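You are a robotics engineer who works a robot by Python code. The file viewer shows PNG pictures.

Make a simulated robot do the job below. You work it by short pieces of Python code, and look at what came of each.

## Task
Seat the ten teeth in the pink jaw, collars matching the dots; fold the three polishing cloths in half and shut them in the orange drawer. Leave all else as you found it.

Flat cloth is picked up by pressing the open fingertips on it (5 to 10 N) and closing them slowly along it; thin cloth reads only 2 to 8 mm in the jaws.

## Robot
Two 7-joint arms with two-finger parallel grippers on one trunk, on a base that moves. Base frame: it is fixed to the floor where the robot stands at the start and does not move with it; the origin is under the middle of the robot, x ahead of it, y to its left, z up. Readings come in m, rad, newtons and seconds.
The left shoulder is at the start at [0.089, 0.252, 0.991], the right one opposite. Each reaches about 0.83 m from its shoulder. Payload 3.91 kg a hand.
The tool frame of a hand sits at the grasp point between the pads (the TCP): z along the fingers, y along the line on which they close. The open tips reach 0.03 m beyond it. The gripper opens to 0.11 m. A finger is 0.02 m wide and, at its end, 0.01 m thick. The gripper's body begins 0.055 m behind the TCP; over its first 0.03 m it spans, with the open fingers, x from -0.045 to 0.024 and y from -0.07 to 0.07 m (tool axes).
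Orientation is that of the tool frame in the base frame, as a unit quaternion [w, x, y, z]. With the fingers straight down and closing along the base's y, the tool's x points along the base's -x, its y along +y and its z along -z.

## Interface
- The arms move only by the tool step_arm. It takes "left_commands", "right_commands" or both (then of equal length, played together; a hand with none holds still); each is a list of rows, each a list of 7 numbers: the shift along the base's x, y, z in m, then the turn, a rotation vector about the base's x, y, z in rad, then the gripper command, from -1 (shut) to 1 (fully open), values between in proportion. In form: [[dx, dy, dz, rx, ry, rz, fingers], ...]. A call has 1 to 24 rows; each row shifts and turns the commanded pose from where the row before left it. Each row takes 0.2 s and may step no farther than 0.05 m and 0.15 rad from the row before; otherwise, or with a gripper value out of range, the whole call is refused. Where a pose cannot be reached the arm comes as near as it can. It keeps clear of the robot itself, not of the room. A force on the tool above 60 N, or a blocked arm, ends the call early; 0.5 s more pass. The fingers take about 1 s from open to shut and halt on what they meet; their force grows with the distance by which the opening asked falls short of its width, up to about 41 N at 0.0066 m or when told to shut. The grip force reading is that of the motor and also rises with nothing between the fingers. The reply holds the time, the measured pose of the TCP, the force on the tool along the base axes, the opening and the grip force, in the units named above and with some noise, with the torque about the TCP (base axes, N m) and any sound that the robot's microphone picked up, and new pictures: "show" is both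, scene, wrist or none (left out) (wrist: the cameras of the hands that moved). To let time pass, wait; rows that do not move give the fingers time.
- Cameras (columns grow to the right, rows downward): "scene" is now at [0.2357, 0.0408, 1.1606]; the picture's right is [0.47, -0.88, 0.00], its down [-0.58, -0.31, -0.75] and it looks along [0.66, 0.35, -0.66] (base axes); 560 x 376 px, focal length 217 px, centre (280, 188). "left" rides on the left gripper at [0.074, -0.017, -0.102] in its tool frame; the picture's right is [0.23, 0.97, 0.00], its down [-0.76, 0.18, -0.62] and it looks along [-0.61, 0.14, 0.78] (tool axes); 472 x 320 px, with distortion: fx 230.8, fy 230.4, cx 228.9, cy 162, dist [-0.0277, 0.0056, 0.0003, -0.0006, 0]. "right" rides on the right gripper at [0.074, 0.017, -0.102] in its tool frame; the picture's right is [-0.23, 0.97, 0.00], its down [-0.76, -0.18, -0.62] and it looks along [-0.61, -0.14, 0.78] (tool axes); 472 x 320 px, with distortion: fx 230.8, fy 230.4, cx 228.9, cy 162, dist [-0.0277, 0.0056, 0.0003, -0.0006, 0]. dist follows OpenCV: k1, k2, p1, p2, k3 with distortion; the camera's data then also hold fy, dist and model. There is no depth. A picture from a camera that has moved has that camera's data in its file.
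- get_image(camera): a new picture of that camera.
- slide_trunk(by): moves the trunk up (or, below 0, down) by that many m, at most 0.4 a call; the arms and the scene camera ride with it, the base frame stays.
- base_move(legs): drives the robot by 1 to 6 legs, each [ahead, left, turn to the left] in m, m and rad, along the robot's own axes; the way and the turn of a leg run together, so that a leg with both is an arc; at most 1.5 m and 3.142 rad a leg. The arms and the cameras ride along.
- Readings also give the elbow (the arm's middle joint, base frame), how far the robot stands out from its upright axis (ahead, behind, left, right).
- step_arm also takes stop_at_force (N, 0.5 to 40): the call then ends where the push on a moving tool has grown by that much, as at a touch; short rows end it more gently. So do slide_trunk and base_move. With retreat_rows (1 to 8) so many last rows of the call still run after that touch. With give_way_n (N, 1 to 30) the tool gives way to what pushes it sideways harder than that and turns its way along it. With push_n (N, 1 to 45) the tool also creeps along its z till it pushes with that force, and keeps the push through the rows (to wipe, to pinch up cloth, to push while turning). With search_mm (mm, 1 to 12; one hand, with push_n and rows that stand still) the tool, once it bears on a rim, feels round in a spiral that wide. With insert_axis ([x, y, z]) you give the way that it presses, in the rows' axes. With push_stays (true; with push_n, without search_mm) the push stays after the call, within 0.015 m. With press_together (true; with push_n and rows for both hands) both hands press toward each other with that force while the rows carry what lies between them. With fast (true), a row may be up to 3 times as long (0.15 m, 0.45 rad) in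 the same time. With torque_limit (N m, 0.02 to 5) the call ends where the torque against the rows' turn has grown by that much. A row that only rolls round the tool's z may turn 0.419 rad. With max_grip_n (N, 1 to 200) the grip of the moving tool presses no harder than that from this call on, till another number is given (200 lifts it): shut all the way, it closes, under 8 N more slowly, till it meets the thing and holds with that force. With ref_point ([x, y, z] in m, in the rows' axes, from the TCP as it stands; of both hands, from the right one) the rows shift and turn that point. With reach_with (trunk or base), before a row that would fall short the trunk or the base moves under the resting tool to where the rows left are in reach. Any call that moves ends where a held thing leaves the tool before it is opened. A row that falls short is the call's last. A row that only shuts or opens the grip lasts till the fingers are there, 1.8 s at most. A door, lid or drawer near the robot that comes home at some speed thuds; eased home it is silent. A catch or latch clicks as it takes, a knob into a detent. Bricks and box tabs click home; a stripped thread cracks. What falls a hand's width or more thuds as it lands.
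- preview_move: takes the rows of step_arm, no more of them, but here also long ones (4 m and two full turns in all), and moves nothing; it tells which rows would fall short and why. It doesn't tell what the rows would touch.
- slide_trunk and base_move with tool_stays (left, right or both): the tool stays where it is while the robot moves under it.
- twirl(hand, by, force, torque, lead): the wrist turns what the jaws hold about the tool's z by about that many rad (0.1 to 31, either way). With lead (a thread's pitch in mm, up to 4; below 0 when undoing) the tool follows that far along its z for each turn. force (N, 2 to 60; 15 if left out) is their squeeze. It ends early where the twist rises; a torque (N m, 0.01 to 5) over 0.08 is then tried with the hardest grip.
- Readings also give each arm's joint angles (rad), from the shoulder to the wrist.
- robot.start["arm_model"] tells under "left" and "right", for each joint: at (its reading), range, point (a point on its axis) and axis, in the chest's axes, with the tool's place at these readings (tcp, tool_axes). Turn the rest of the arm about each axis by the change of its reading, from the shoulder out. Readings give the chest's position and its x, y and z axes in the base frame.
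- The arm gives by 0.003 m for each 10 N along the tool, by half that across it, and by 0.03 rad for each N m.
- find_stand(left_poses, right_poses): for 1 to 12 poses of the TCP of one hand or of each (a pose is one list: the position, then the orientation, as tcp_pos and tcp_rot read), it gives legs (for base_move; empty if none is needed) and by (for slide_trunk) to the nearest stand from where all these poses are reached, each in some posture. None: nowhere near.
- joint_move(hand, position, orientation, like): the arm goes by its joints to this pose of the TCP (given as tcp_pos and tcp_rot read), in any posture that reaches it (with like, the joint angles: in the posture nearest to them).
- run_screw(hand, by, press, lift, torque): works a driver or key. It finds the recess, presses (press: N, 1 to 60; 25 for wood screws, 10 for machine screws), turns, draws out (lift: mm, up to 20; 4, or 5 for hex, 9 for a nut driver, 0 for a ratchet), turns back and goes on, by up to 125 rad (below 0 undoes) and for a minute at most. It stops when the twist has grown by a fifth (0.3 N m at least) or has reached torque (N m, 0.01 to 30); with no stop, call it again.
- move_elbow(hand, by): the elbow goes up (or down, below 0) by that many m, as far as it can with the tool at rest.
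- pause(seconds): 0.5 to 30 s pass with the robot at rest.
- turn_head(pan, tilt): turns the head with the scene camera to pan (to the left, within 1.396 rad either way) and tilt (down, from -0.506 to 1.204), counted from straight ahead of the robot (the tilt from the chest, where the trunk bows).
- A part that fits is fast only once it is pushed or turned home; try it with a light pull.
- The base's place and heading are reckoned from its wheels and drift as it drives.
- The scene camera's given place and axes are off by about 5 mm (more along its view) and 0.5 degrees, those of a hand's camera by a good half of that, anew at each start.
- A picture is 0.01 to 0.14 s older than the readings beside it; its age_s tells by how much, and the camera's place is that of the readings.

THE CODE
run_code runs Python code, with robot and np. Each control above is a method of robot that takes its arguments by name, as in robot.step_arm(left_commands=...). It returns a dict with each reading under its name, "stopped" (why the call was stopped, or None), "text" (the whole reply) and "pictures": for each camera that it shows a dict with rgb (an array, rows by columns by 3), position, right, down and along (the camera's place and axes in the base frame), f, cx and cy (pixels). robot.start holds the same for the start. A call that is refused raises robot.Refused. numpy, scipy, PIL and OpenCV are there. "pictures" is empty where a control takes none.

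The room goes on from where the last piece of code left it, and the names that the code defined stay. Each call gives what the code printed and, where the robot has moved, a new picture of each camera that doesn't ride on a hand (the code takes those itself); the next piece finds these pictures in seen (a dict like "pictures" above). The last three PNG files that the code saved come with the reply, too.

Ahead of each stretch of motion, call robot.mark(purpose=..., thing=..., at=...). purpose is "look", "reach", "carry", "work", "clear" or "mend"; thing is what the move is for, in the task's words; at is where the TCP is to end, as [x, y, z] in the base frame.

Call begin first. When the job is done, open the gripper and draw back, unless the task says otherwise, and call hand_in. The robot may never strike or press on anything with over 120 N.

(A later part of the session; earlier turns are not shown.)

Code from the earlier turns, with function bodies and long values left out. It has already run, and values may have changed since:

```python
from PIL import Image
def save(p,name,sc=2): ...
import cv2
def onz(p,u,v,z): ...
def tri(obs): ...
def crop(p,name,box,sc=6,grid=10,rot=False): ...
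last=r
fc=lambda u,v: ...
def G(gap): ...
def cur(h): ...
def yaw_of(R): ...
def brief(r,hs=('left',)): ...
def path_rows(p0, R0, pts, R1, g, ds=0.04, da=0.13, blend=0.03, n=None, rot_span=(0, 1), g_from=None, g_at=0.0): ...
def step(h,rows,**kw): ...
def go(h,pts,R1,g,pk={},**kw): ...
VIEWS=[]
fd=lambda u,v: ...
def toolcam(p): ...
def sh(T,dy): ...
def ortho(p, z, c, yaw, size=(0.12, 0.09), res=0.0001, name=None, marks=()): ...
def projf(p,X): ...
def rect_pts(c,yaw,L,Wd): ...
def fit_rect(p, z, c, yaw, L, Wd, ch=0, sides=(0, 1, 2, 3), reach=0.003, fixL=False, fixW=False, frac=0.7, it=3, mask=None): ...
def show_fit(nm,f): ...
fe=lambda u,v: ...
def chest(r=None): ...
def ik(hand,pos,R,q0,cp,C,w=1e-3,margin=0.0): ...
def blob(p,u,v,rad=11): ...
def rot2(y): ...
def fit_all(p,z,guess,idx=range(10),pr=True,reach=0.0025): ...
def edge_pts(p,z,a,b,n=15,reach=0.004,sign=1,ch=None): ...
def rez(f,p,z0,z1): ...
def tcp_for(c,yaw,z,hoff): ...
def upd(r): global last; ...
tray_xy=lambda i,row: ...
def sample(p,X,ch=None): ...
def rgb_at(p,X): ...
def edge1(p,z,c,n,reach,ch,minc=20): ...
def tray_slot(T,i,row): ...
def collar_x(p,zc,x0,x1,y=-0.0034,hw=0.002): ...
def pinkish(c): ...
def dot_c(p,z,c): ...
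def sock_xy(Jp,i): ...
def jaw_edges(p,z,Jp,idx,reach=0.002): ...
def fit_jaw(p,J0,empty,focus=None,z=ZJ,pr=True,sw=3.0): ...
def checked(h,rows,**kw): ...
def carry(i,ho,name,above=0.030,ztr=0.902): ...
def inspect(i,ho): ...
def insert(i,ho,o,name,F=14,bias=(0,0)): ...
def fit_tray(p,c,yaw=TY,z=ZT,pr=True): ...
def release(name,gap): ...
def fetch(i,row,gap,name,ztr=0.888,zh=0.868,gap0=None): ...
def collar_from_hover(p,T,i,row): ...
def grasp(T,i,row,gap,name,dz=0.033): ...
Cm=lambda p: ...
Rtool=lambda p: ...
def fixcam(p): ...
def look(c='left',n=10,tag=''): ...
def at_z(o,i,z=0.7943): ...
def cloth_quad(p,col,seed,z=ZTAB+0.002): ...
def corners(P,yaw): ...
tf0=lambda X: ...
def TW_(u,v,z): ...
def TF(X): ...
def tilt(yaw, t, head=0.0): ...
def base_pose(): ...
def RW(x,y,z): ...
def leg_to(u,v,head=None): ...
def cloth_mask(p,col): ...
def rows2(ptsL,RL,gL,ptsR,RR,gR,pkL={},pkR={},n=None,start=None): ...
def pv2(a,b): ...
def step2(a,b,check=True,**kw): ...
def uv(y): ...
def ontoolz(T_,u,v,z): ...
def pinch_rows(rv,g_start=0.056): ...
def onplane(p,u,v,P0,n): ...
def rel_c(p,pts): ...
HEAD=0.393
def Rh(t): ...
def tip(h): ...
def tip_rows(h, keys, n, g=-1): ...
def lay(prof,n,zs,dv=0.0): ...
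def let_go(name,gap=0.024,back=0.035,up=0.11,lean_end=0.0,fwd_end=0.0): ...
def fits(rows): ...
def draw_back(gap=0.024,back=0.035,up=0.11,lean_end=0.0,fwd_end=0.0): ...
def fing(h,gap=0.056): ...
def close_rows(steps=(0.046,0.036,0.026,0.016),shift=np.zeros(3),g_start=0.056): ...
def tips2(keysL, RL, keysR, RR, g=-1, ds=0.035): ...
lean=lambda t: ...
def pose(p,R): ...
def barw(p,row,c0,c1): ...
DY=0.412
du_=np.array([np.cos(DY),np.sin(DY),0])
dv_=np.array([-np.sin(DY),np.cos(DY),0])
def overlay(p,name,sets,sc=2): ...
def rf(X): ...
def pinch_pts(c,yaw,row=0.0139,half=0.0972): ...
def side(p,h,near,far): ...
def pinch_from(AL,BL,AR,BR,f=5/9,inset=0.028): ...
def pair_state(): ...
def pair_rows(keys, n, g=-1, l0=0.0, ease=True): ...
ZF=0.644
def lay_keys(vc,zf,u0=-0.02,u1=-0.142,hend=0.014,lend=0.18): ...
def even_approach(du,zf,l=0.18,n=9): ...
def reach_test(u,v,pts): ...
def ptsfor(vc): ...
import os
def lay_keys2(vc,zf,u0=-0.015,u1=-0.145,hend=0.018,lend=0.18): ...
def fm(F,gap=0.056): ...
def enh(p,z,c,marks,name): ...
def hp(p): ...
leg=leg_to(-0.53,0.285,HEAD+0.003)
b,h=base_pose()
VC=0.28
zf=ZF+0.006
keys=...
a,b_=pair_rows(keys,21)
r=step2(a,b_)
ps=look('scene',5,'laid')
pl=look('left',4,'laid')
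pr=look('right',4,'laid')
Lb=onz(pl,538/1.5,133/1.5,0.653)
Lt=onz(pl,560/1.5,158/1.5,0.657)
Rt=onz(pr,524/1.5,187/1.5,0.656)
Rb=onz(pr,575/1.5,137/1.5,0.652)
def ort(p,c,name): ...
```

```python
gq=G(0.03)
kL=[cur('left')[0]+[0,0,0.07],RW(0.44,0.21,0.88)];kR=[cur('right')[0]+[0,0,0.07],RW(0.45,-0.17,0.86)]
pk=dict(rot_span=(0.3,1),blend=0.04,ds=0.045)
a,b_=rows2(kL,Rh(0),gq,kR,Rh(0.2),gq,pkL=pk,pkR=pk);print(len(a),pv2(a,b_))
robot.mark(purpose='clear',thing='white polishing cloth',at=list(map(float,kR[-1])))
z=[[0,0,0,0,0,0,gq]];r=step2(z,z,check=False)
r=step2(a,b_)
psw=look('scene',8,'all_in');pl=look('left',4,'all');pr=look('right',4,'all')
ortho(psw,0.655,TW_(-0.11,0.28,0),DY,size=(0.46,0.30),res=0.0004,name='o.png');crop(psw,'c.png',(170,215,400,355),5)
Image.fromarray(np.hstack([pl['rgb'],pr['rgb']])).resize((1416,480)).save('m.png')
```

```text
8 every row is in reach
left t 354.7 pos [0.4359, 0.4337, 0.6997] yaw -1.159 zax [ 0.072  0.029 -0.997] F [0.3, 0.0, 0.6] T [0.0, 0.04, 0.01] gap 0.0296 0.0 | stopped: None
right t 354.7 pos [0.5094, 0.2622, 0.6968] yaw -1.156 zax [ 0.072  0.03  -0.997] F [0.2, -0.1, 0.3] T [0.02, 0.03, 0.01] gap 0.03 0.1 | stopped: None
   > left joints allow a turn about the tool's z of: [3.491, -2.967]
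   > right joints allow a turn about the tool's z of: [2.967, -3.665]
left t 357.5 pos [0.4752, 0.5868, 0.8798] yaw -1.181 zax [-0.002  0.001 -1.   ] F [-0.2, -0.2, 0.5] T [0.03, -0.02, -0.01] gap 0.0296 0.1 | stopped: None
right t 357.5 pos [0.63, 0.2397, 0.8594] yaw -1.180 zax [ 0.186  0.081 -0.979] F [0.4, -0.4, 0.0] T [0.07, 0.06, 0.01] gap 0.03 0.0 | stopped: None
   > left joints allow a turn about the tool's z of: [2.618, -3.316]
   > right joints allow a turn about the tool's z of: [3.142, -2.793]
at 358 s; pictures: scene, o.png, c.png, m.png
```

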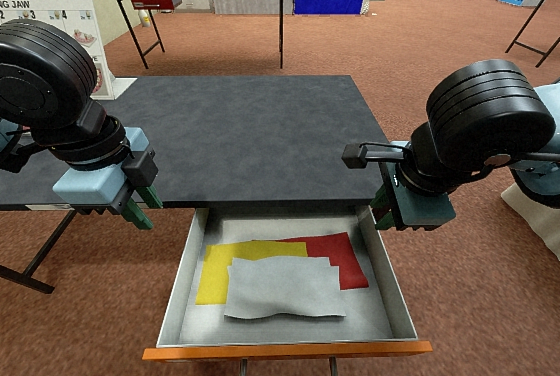

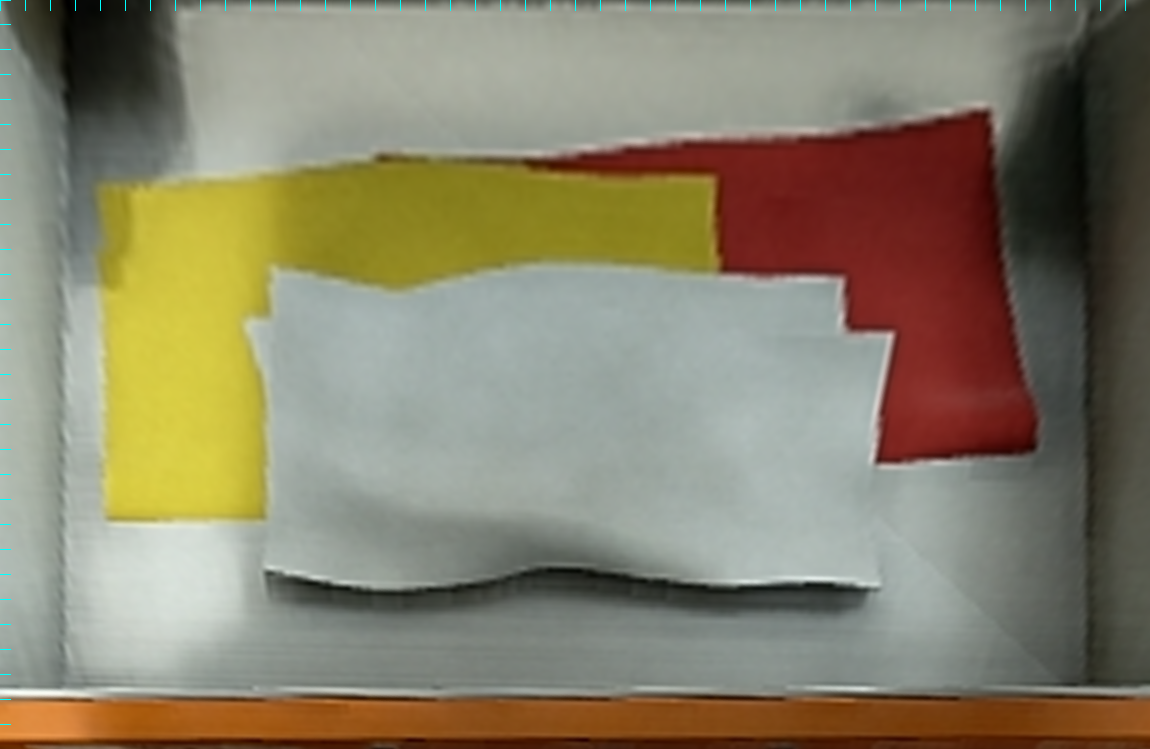

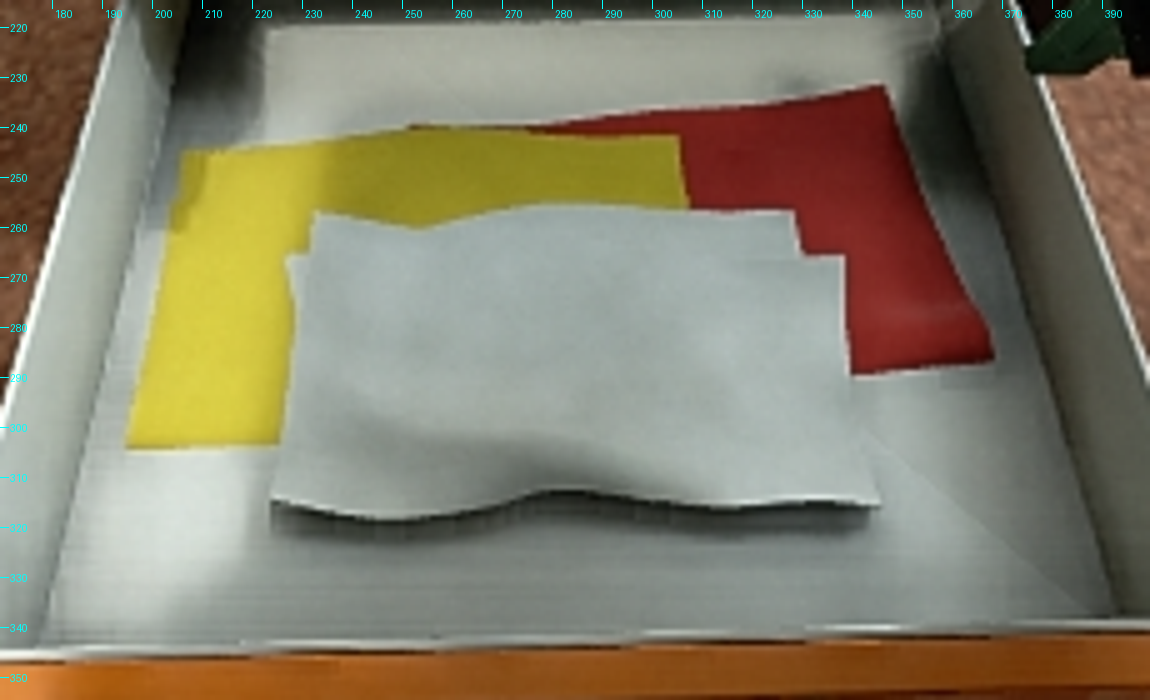

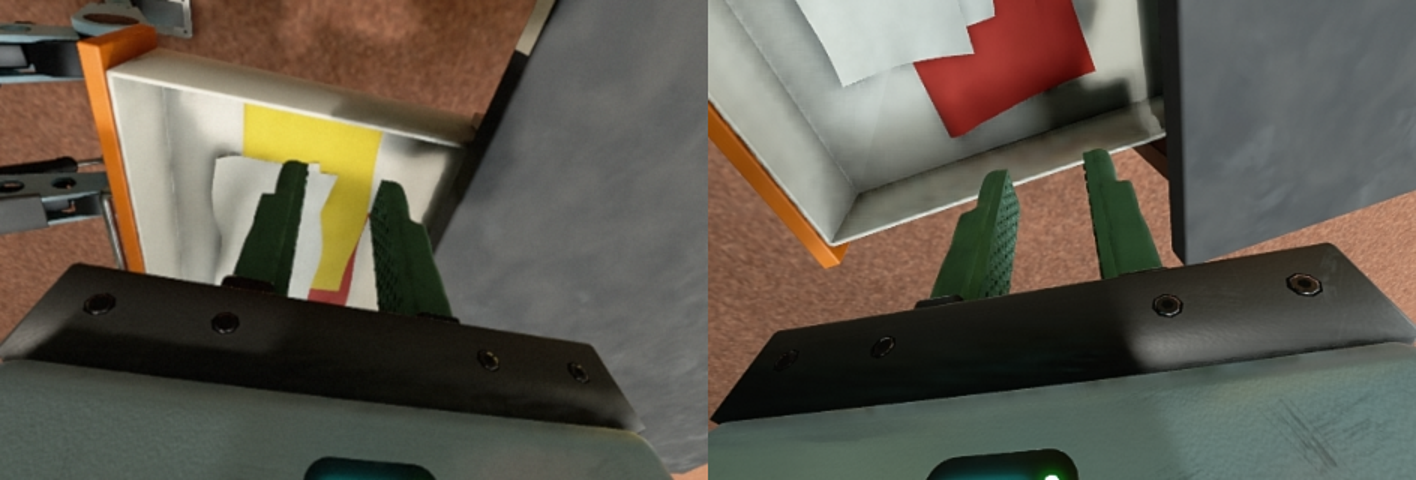

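```python
X,e=tri([(psw,224,314.5),(pl,216/1.5,158/1.5)]);print('white crest L',TF(X).round(4),e)
X,e=tri([(psw,345.5,315.5),(pr,135/1.5,87/1.5)]);print('white crest R',TF(X).round(4),e)
X,e=tri([(psw,368,287),(pr,246/1.5,137/1.5)]);print('red crest R',TF(X).round(4),e)
X,e=tri([(psw,346.5,231.5),(pr,388/1.5,71/1.5)]);print('red corner R',TF(X).round(4),e)
pr8=look('right',16,'redchk');prl=[v for v in VIEWS if v['tag']=='laid'][-1]
def redmap(p,c,k=16):
    im=ortho(p,0.648,c,DY,size=(0.16,0.2),res=0.0003);g=im[...,0];return np.clip((g-cv2.GaussianBlur(g,(0,0),10))*k+128,0,255).astype(np.uint8)
pre=[v for v in VIEWS if v['tag']=='ev1'][-1]
Image.fromarray(np.hstack([redmap(pre,TW_(-0.07,0.16,0)),redmap(prl,TW_(-0.07,0.16,0)),redmap(pr8,TW_(-0.07,0.16,0))])).save('m.png')
crop(pr8,'c.png',(110,0,290,110),6)
```

```text
white crest L [-0.1936  0.4017  0.6628] [0.0021, 0.0021]
white crest R [-0.1927  0.1613  0.6586] [0.0035, 0.0035]
red crest R [-0.1326  0.0937  0.6369] [0.0037, 0.0037]
red corner R [0.0064 0.1147 0.6434] [0.0032, 0.0032]
at 358 s; pictures: m.png, c.png
```

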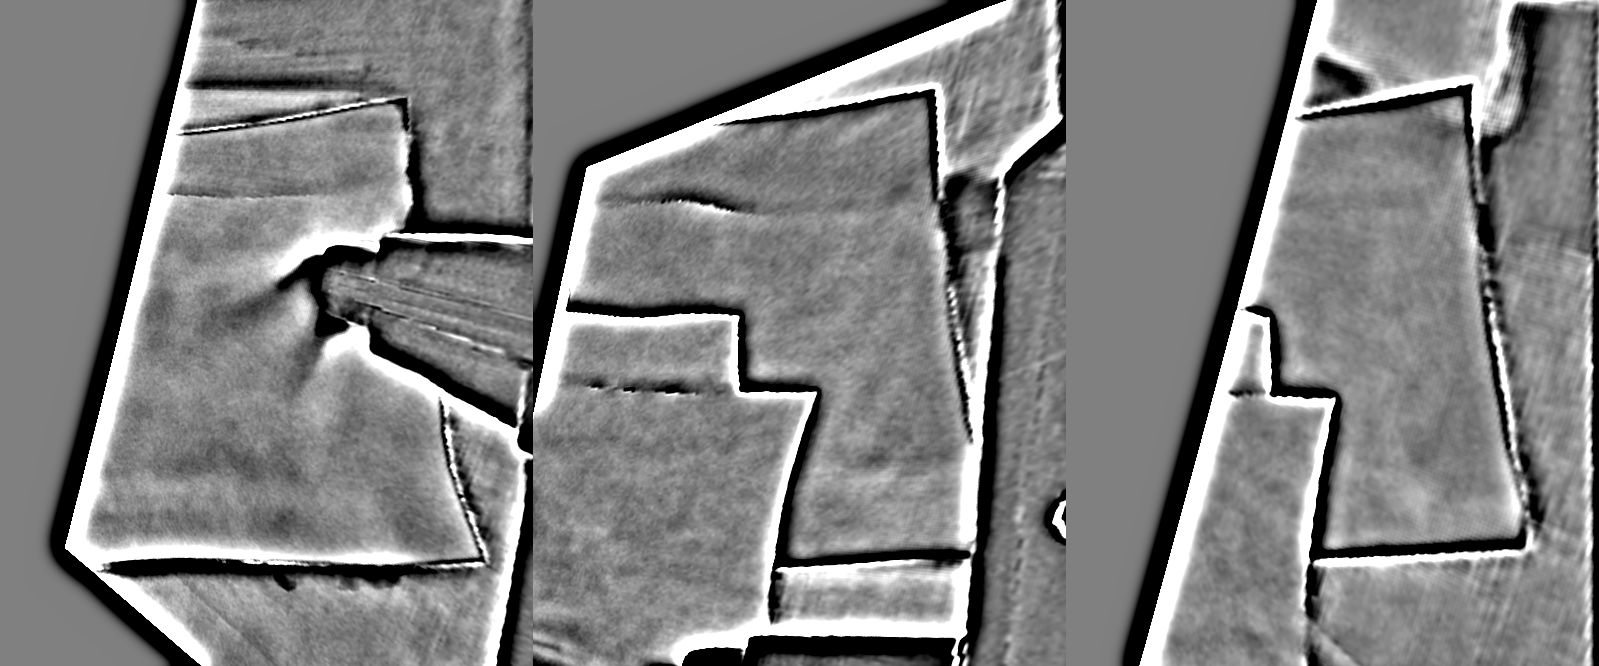

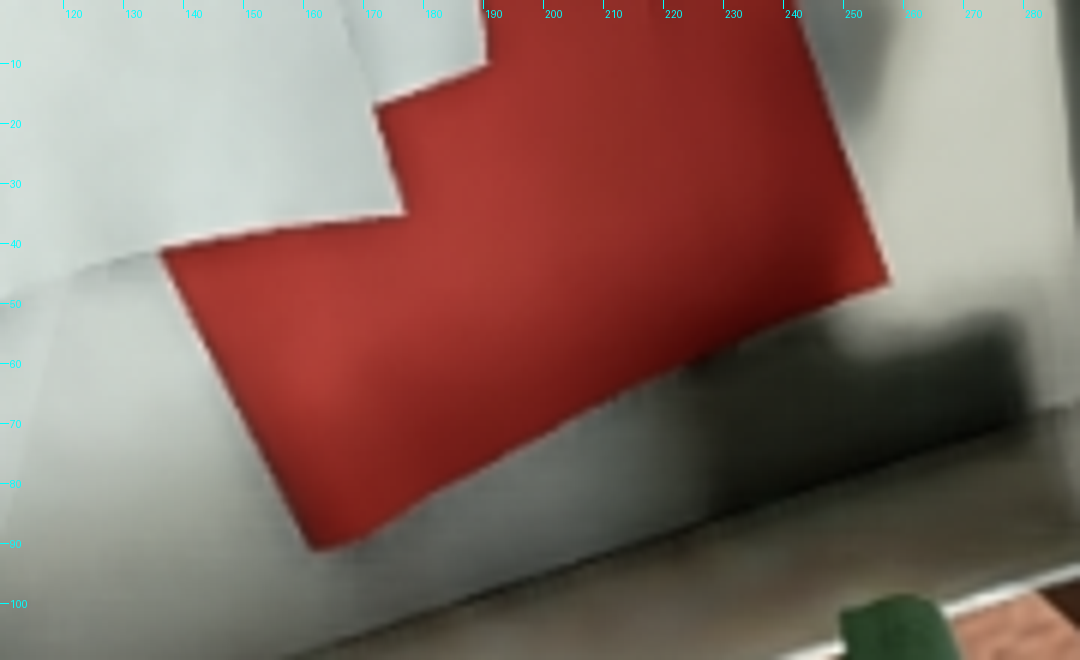

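```python
robot.mark(purpose='reach',thing='orange drawer',at=list(map(float,TW_(-0.30,0.275,0.727))))
leg=leg_to(-0.705,0.29,HEAD+0.003);print(leg)
r=upd(robot.base_move(legs=[leg]));brief(r,('left','right'))
b,h=base_pose();print(TF(np.r_[b,0]),h)
ps=look('scene',6,'preclose');crop(ps,'c.png',(160,140,400,280),5)
```

```text
[-0.17756776089575654, -0.0009112829205783465, 0.0038319108531538193]
left t 359.4 pos [0.3102, 0.519, 0.8798] yaw -1.179 zax [-0.001  0.003 -1.   ] F [0.3, 0.1, 0.0] T [-0.03, 0.04, 0.0] gap 0.0296 0.0 | stopped: None
right t 359.4 pos [0.4658, 0.1725, 0.8592] yaw -1.177 zax [ 0.186  0.082 -0.979] F [0.1, -0.2, 0.2] T [0.02, 0.04, 0.01] gap 0.03 0.1 | stopped: None
[-0.7037  0.2935  0.    ] 0.39619886522161535
at 359 s; pictures: scene, c.png
```

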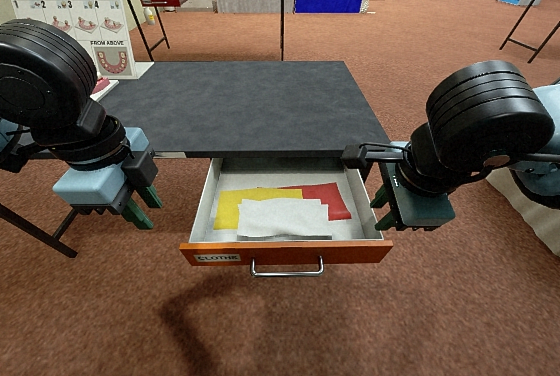

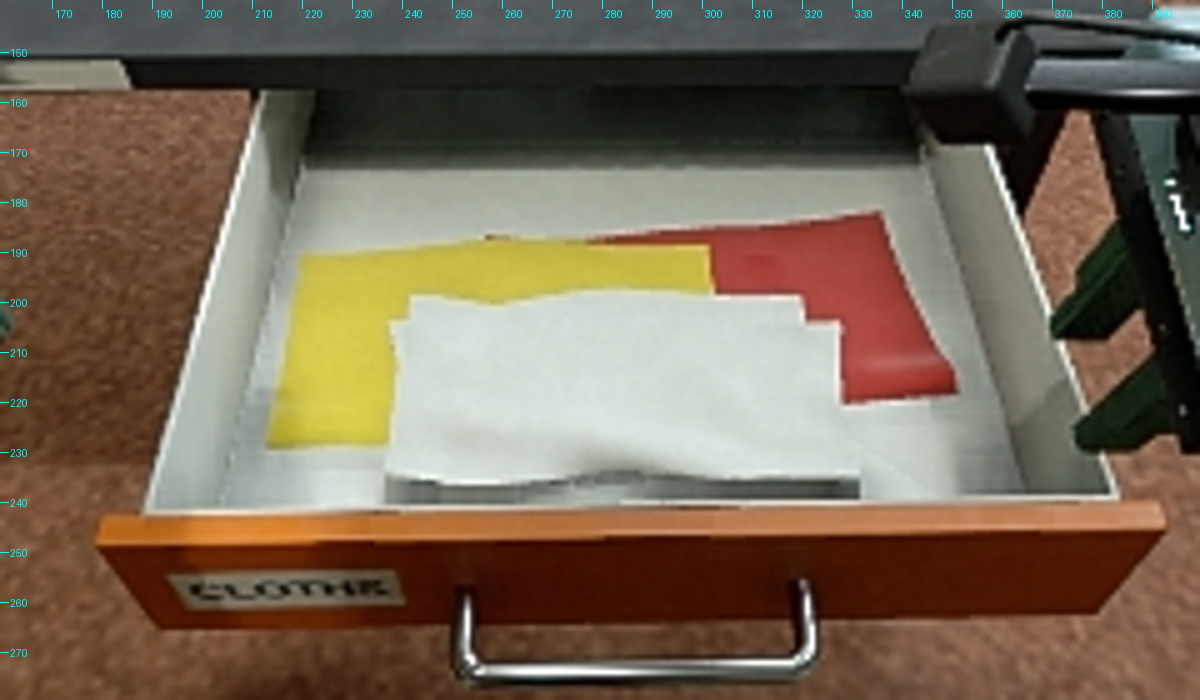

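```python
F0=onz(ps,179,249,0.73);F1=onz(ps,393,245.3,0.73);Fm=(F0+F1)/2;d=F0-F1
print('front outer top',TF(F0).round(4),TF(F1).round(4),'yaw',np.arctan2(d[1],d[0])-np.pi/2,'bar',TF(onz(ps,287,274,0.684)).round(4),'table edge',TF(onz(ps,280,150.3,0.759)).round(4))
RS=tilt(DY-np.pi/2,0.8,DY);zS=RS.apply([0,0,1])
tipC=np.r_[(Fm-0.008*du_-0.004*dv_)[:2],0.707]   # fingertip centre at contact
pre=tipC-0.014*du_+[0,0,0.003]-0.03*zS
p0,R0=cur('right')
rows=path_rows(p0,R0,[pre-0.02*zS+[0,0,0.045],pre],RS,-1,rot_span=(0,0.8),blend=0.04)
push=[[*map(float,x*du_+[0,0,dz]),0,0,0,-1] for x,dz in [(0.008,-0.002),(0.008,-0.001),(0.012,0),(0.02,0)]+[(0.027,0)]*7+[(0.018,0),(0.01,0)]]
print(len(rows),sum(np.array(push)[:,:3]@du_),robot.preview_move(right_commands=rows+push[:10]+[[*map(float,0.1*du_),0,0,0,-1]])['text'])
pp=p0+np.cumsum(np.array(rows)[:,:3],0);print(np.round([TF(x) for x in pp],3))
```

```text
front outer top [-0.2628  0.5004  0.73  ] [-0.2541  0.0516  0.73  ] yaw 0.4143234153283393 bar [-0.2976  0.2749  0.684 ] table edge [0.0246 0.2902 0.759 ]
8 0.265 every row is in reach
[[-0.26   0.133  0.853]
 [-0.27   0.158  0.842]
 [-0.283  0.189  0.828]
 [-0.296  0.221  0.813]
 [-0.307  0.251  0.797]
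 [-0.31   0.269  0.767]
 [-0.304  0.271  0.742]
 [-0.302  0.271  0.731]]
at 359 s; pictures: scene
```

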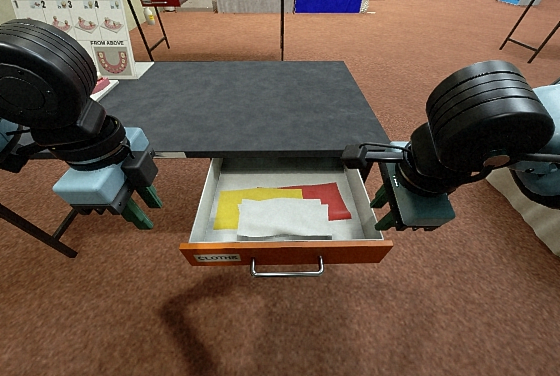

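```python
robot.mark(purpose='reach',thing='orange drawer',at=list(map(float,pre)))
r=checked('right',rows)
pr=look('right',3,'push0');save(pr,'r.png')
robot.mark(purpose='work',thing='orange drawer',at=list(map(float,pre+0.295*du_)))
PS0=cur('right')[0].copy()
r=checked('right',push)
print((cur('right')[0]-PS0)@du_)
pr=look('right',3,'push1');save(pr,'r2.png')
```

```text
right t 361.5 pos [0.3638, 0.2928, 0.7303] yaw -1.161 zax [ 0.658  0.285 -0.697] F [1.6, -0.5, 0.1] T [0.04, 0.17, 0.11] gap 0.0 31.9 | stopped: None
   > right joints allow a turn about the tool's z of: [2.793, -1.396]
right t 364.4 pos [0.6066, 0.3992, 0.7277] yaw -1.157 zax [ 0.656  0.287 -0.698] F [-0.9, -0.9, -0.7] T [-0.02, 0.22, 0.11] gap 0.0 31.4 | stopped: None
   > right joints allow a turn about the tool's z of: [3.316, -3.491]
0.2650900367200149
at 364 s; pictures: scene, r.png, r2.png
```

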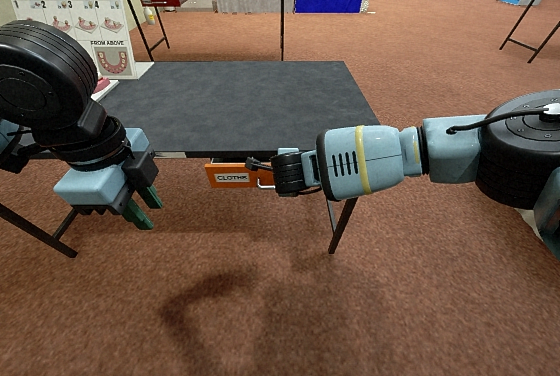

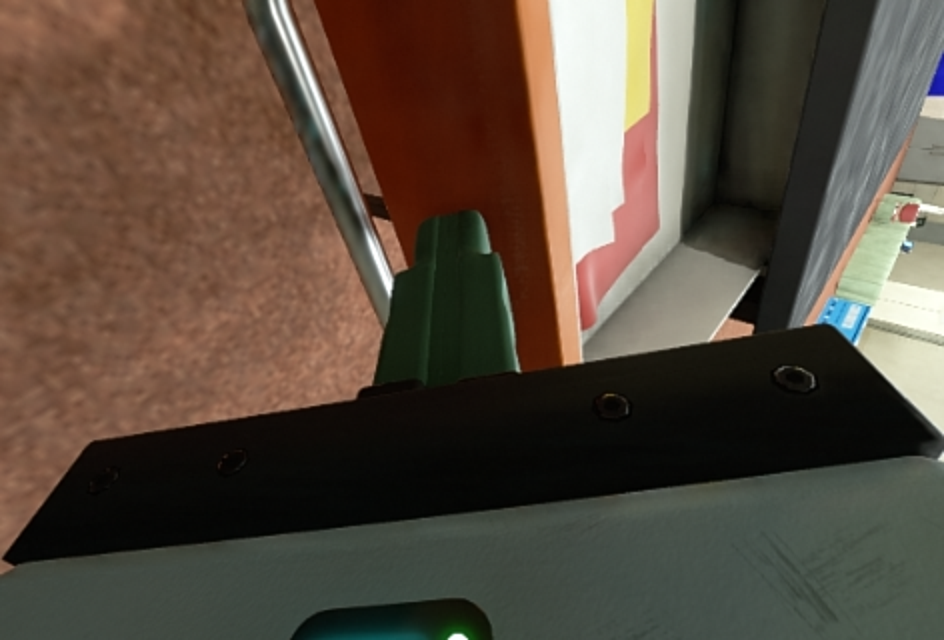

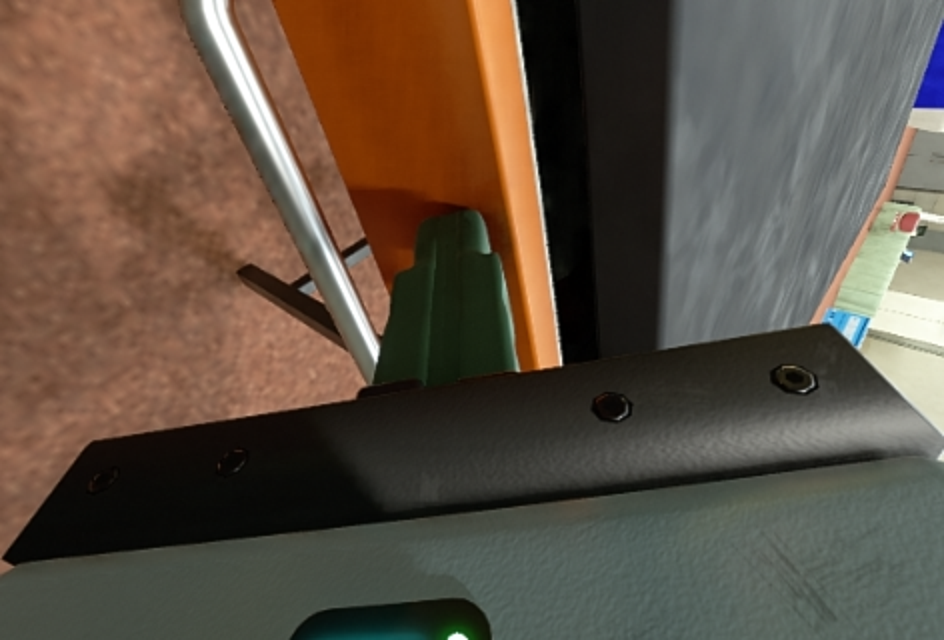

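```python
r=step('right',[[*map(float,x*du_),0,0,0,-1] for x in [0.01,0.008,0.005,0.004,0.003,0.003,0.003,0.003,0.003,0.003]],stop_at_force=10)
print((cur('right')[0]-PS0)@du_,TF(tip('right')))
pr=look('right',4,'push2');save(pr,'r.png')
```

```text
right t 367.0 pos [0.6367, 0.4116, 0.7283] yaw -1.159 zax [ 0.657  0.284 -0.698] F [-2.3, -3.3, 0.8] T [0.02, 0.17, 0.11] gap 0.0 31.2 | stopped: stopped in row 9 (right hand): the force on the tool changed by as much as was asked; the commanded pose now lies on the row's line, as far along as the tool got
   > right joints allow a turn about the tool's z of: [3.491, -3.316]
   > heard: click
   > stopped in row 9 (right hand): the force on the tool changed by as much as was asked; the commanded pose now lies on the row's line, as far along as the tool got
0.29763681237333406 [0.0164 0.2761 0.7074]
at 367 s; pictures: scene, r.png
```

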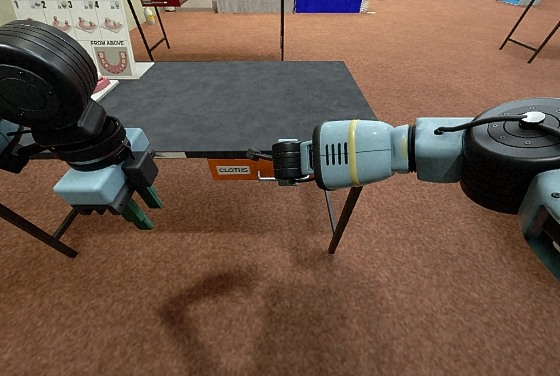

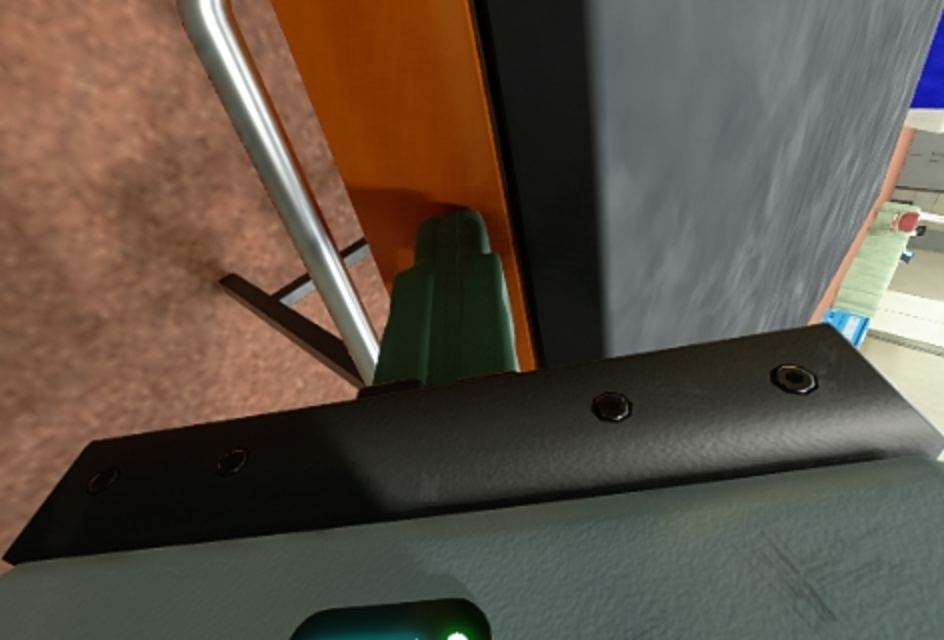

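```python
p0,R0=cur('right');pl_,Rl_=cur('left')
kR=[p0-0.07*zS,RW(0.46,-0.20,0.86)];kL=[RW(0.44,0.25,0.86)]
a,b_=rows2(kL,Rh(0.2),1.0,kR,Rh(0.2),1.0,pkR=dict(rot_span=(0.2,1),g_from=-1,g_at=0.3,ds=0.045,blend=0.04));print(len(a),pv2(a,b_))
robot.mark(purpose='clear',thing='orange drawer',at=list(map(float,kR[-1])))
r=step2(a,b_)
ps=look('scene',8,'final');save(ps,'s.png')
P0=onz(ps,280,150.3,0.759)
print('bar',TF(onz(ps,283,178.5,0.684)).round(4))
crop(ps,'c.png',(190,135,380,200),6)
v=[x for x in VIEWS if x['tag']=='hang2' and x['tcp'] is None][-1];v2=[x for x in VIEWS if x['tag']=='laid' and x['tcp'] is None][1]
crop(v2,'c2.png',(0,90,130,150),8)
```

```text
10 every row is in reach
left t 369.5 pos [0.2942, 0.5599, 0.8599] yaw -1.179 zax [ 0.185  0.073 -0.98 ] F [0.6, -0.4, 0.7] T [0.04, 0.1, 0.02] gap 0.1098 0.0 | stopped: None
right t 369.5 pos [0.4866, 0.1533, 0.8592] yaw -1.178 zax [ 0.183  0.081 -0.98 ] F [0.0, -0.2, 0.0] T [0.04, 0.0, 0.0] gap 0.1098 0.2 | stopped: None
   > left joints allow a turn about the tool's z of: [2.618, -3.316]
   > right joints allow a turn about the tool's z of: [3.142, -2.618]
bar [-0.0149  0.2811  0.684 ]
at 369 s; pictures: scene, s.png, c.png, c2.png
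```

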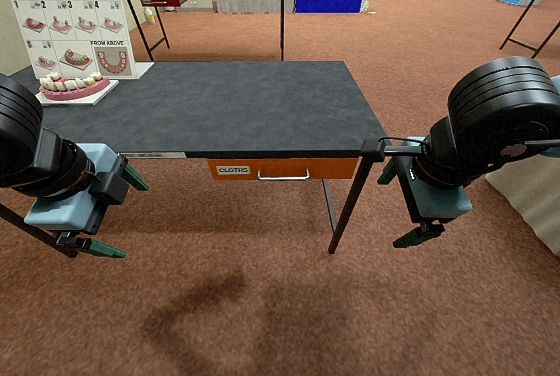

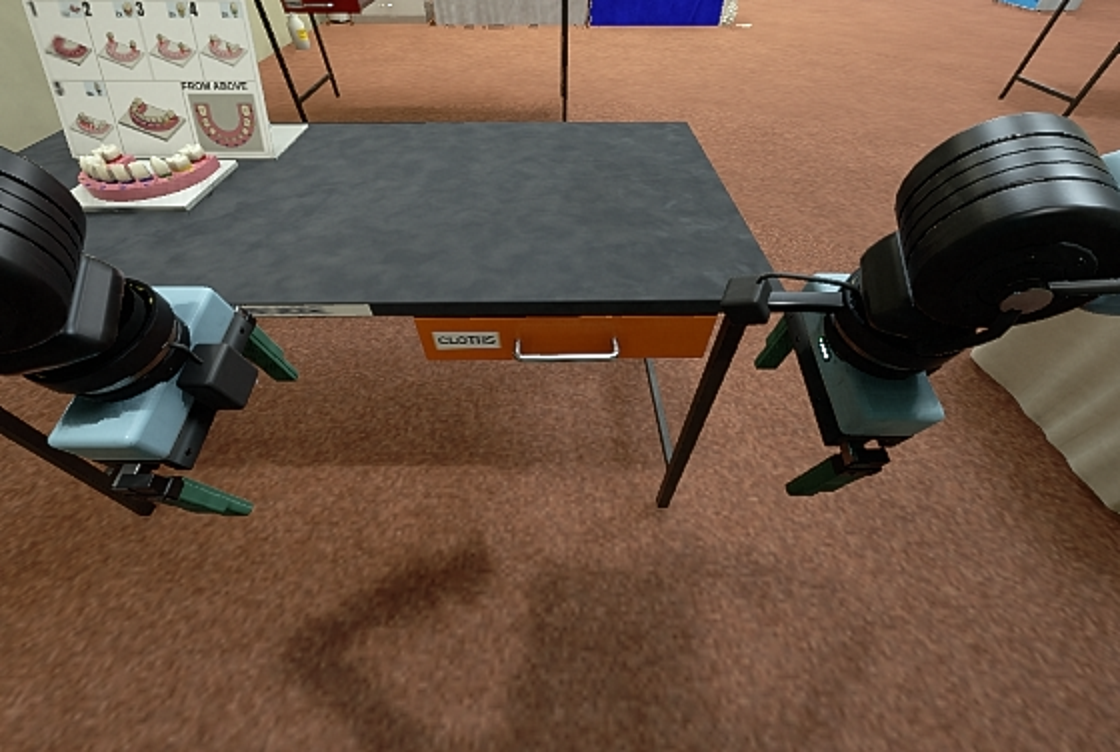

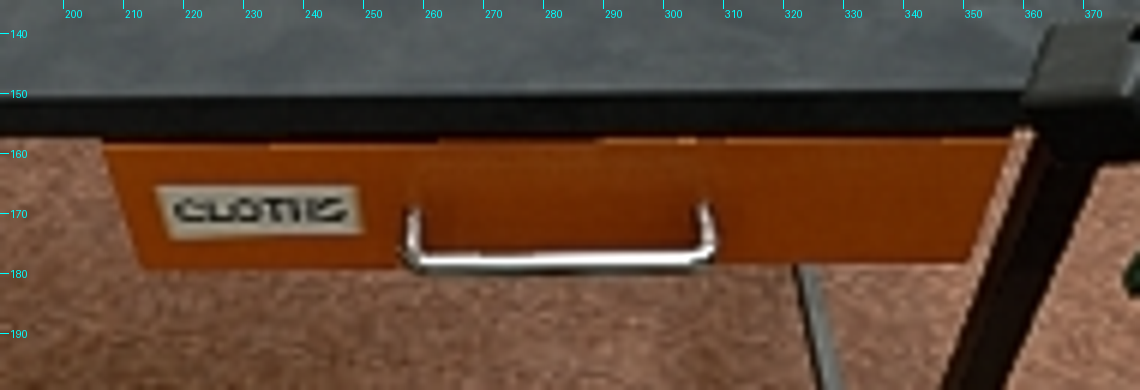

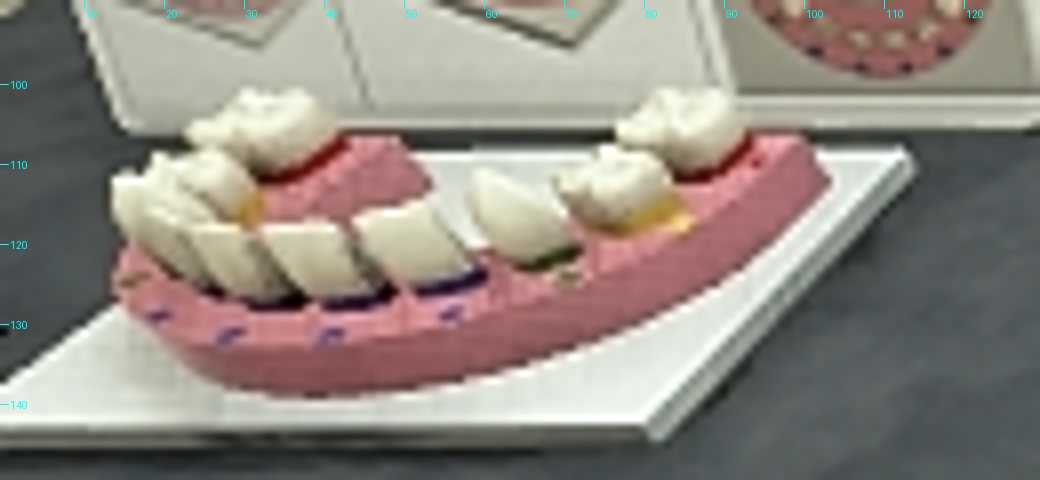

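Request:
hand_in()

```text
Handed in.
```

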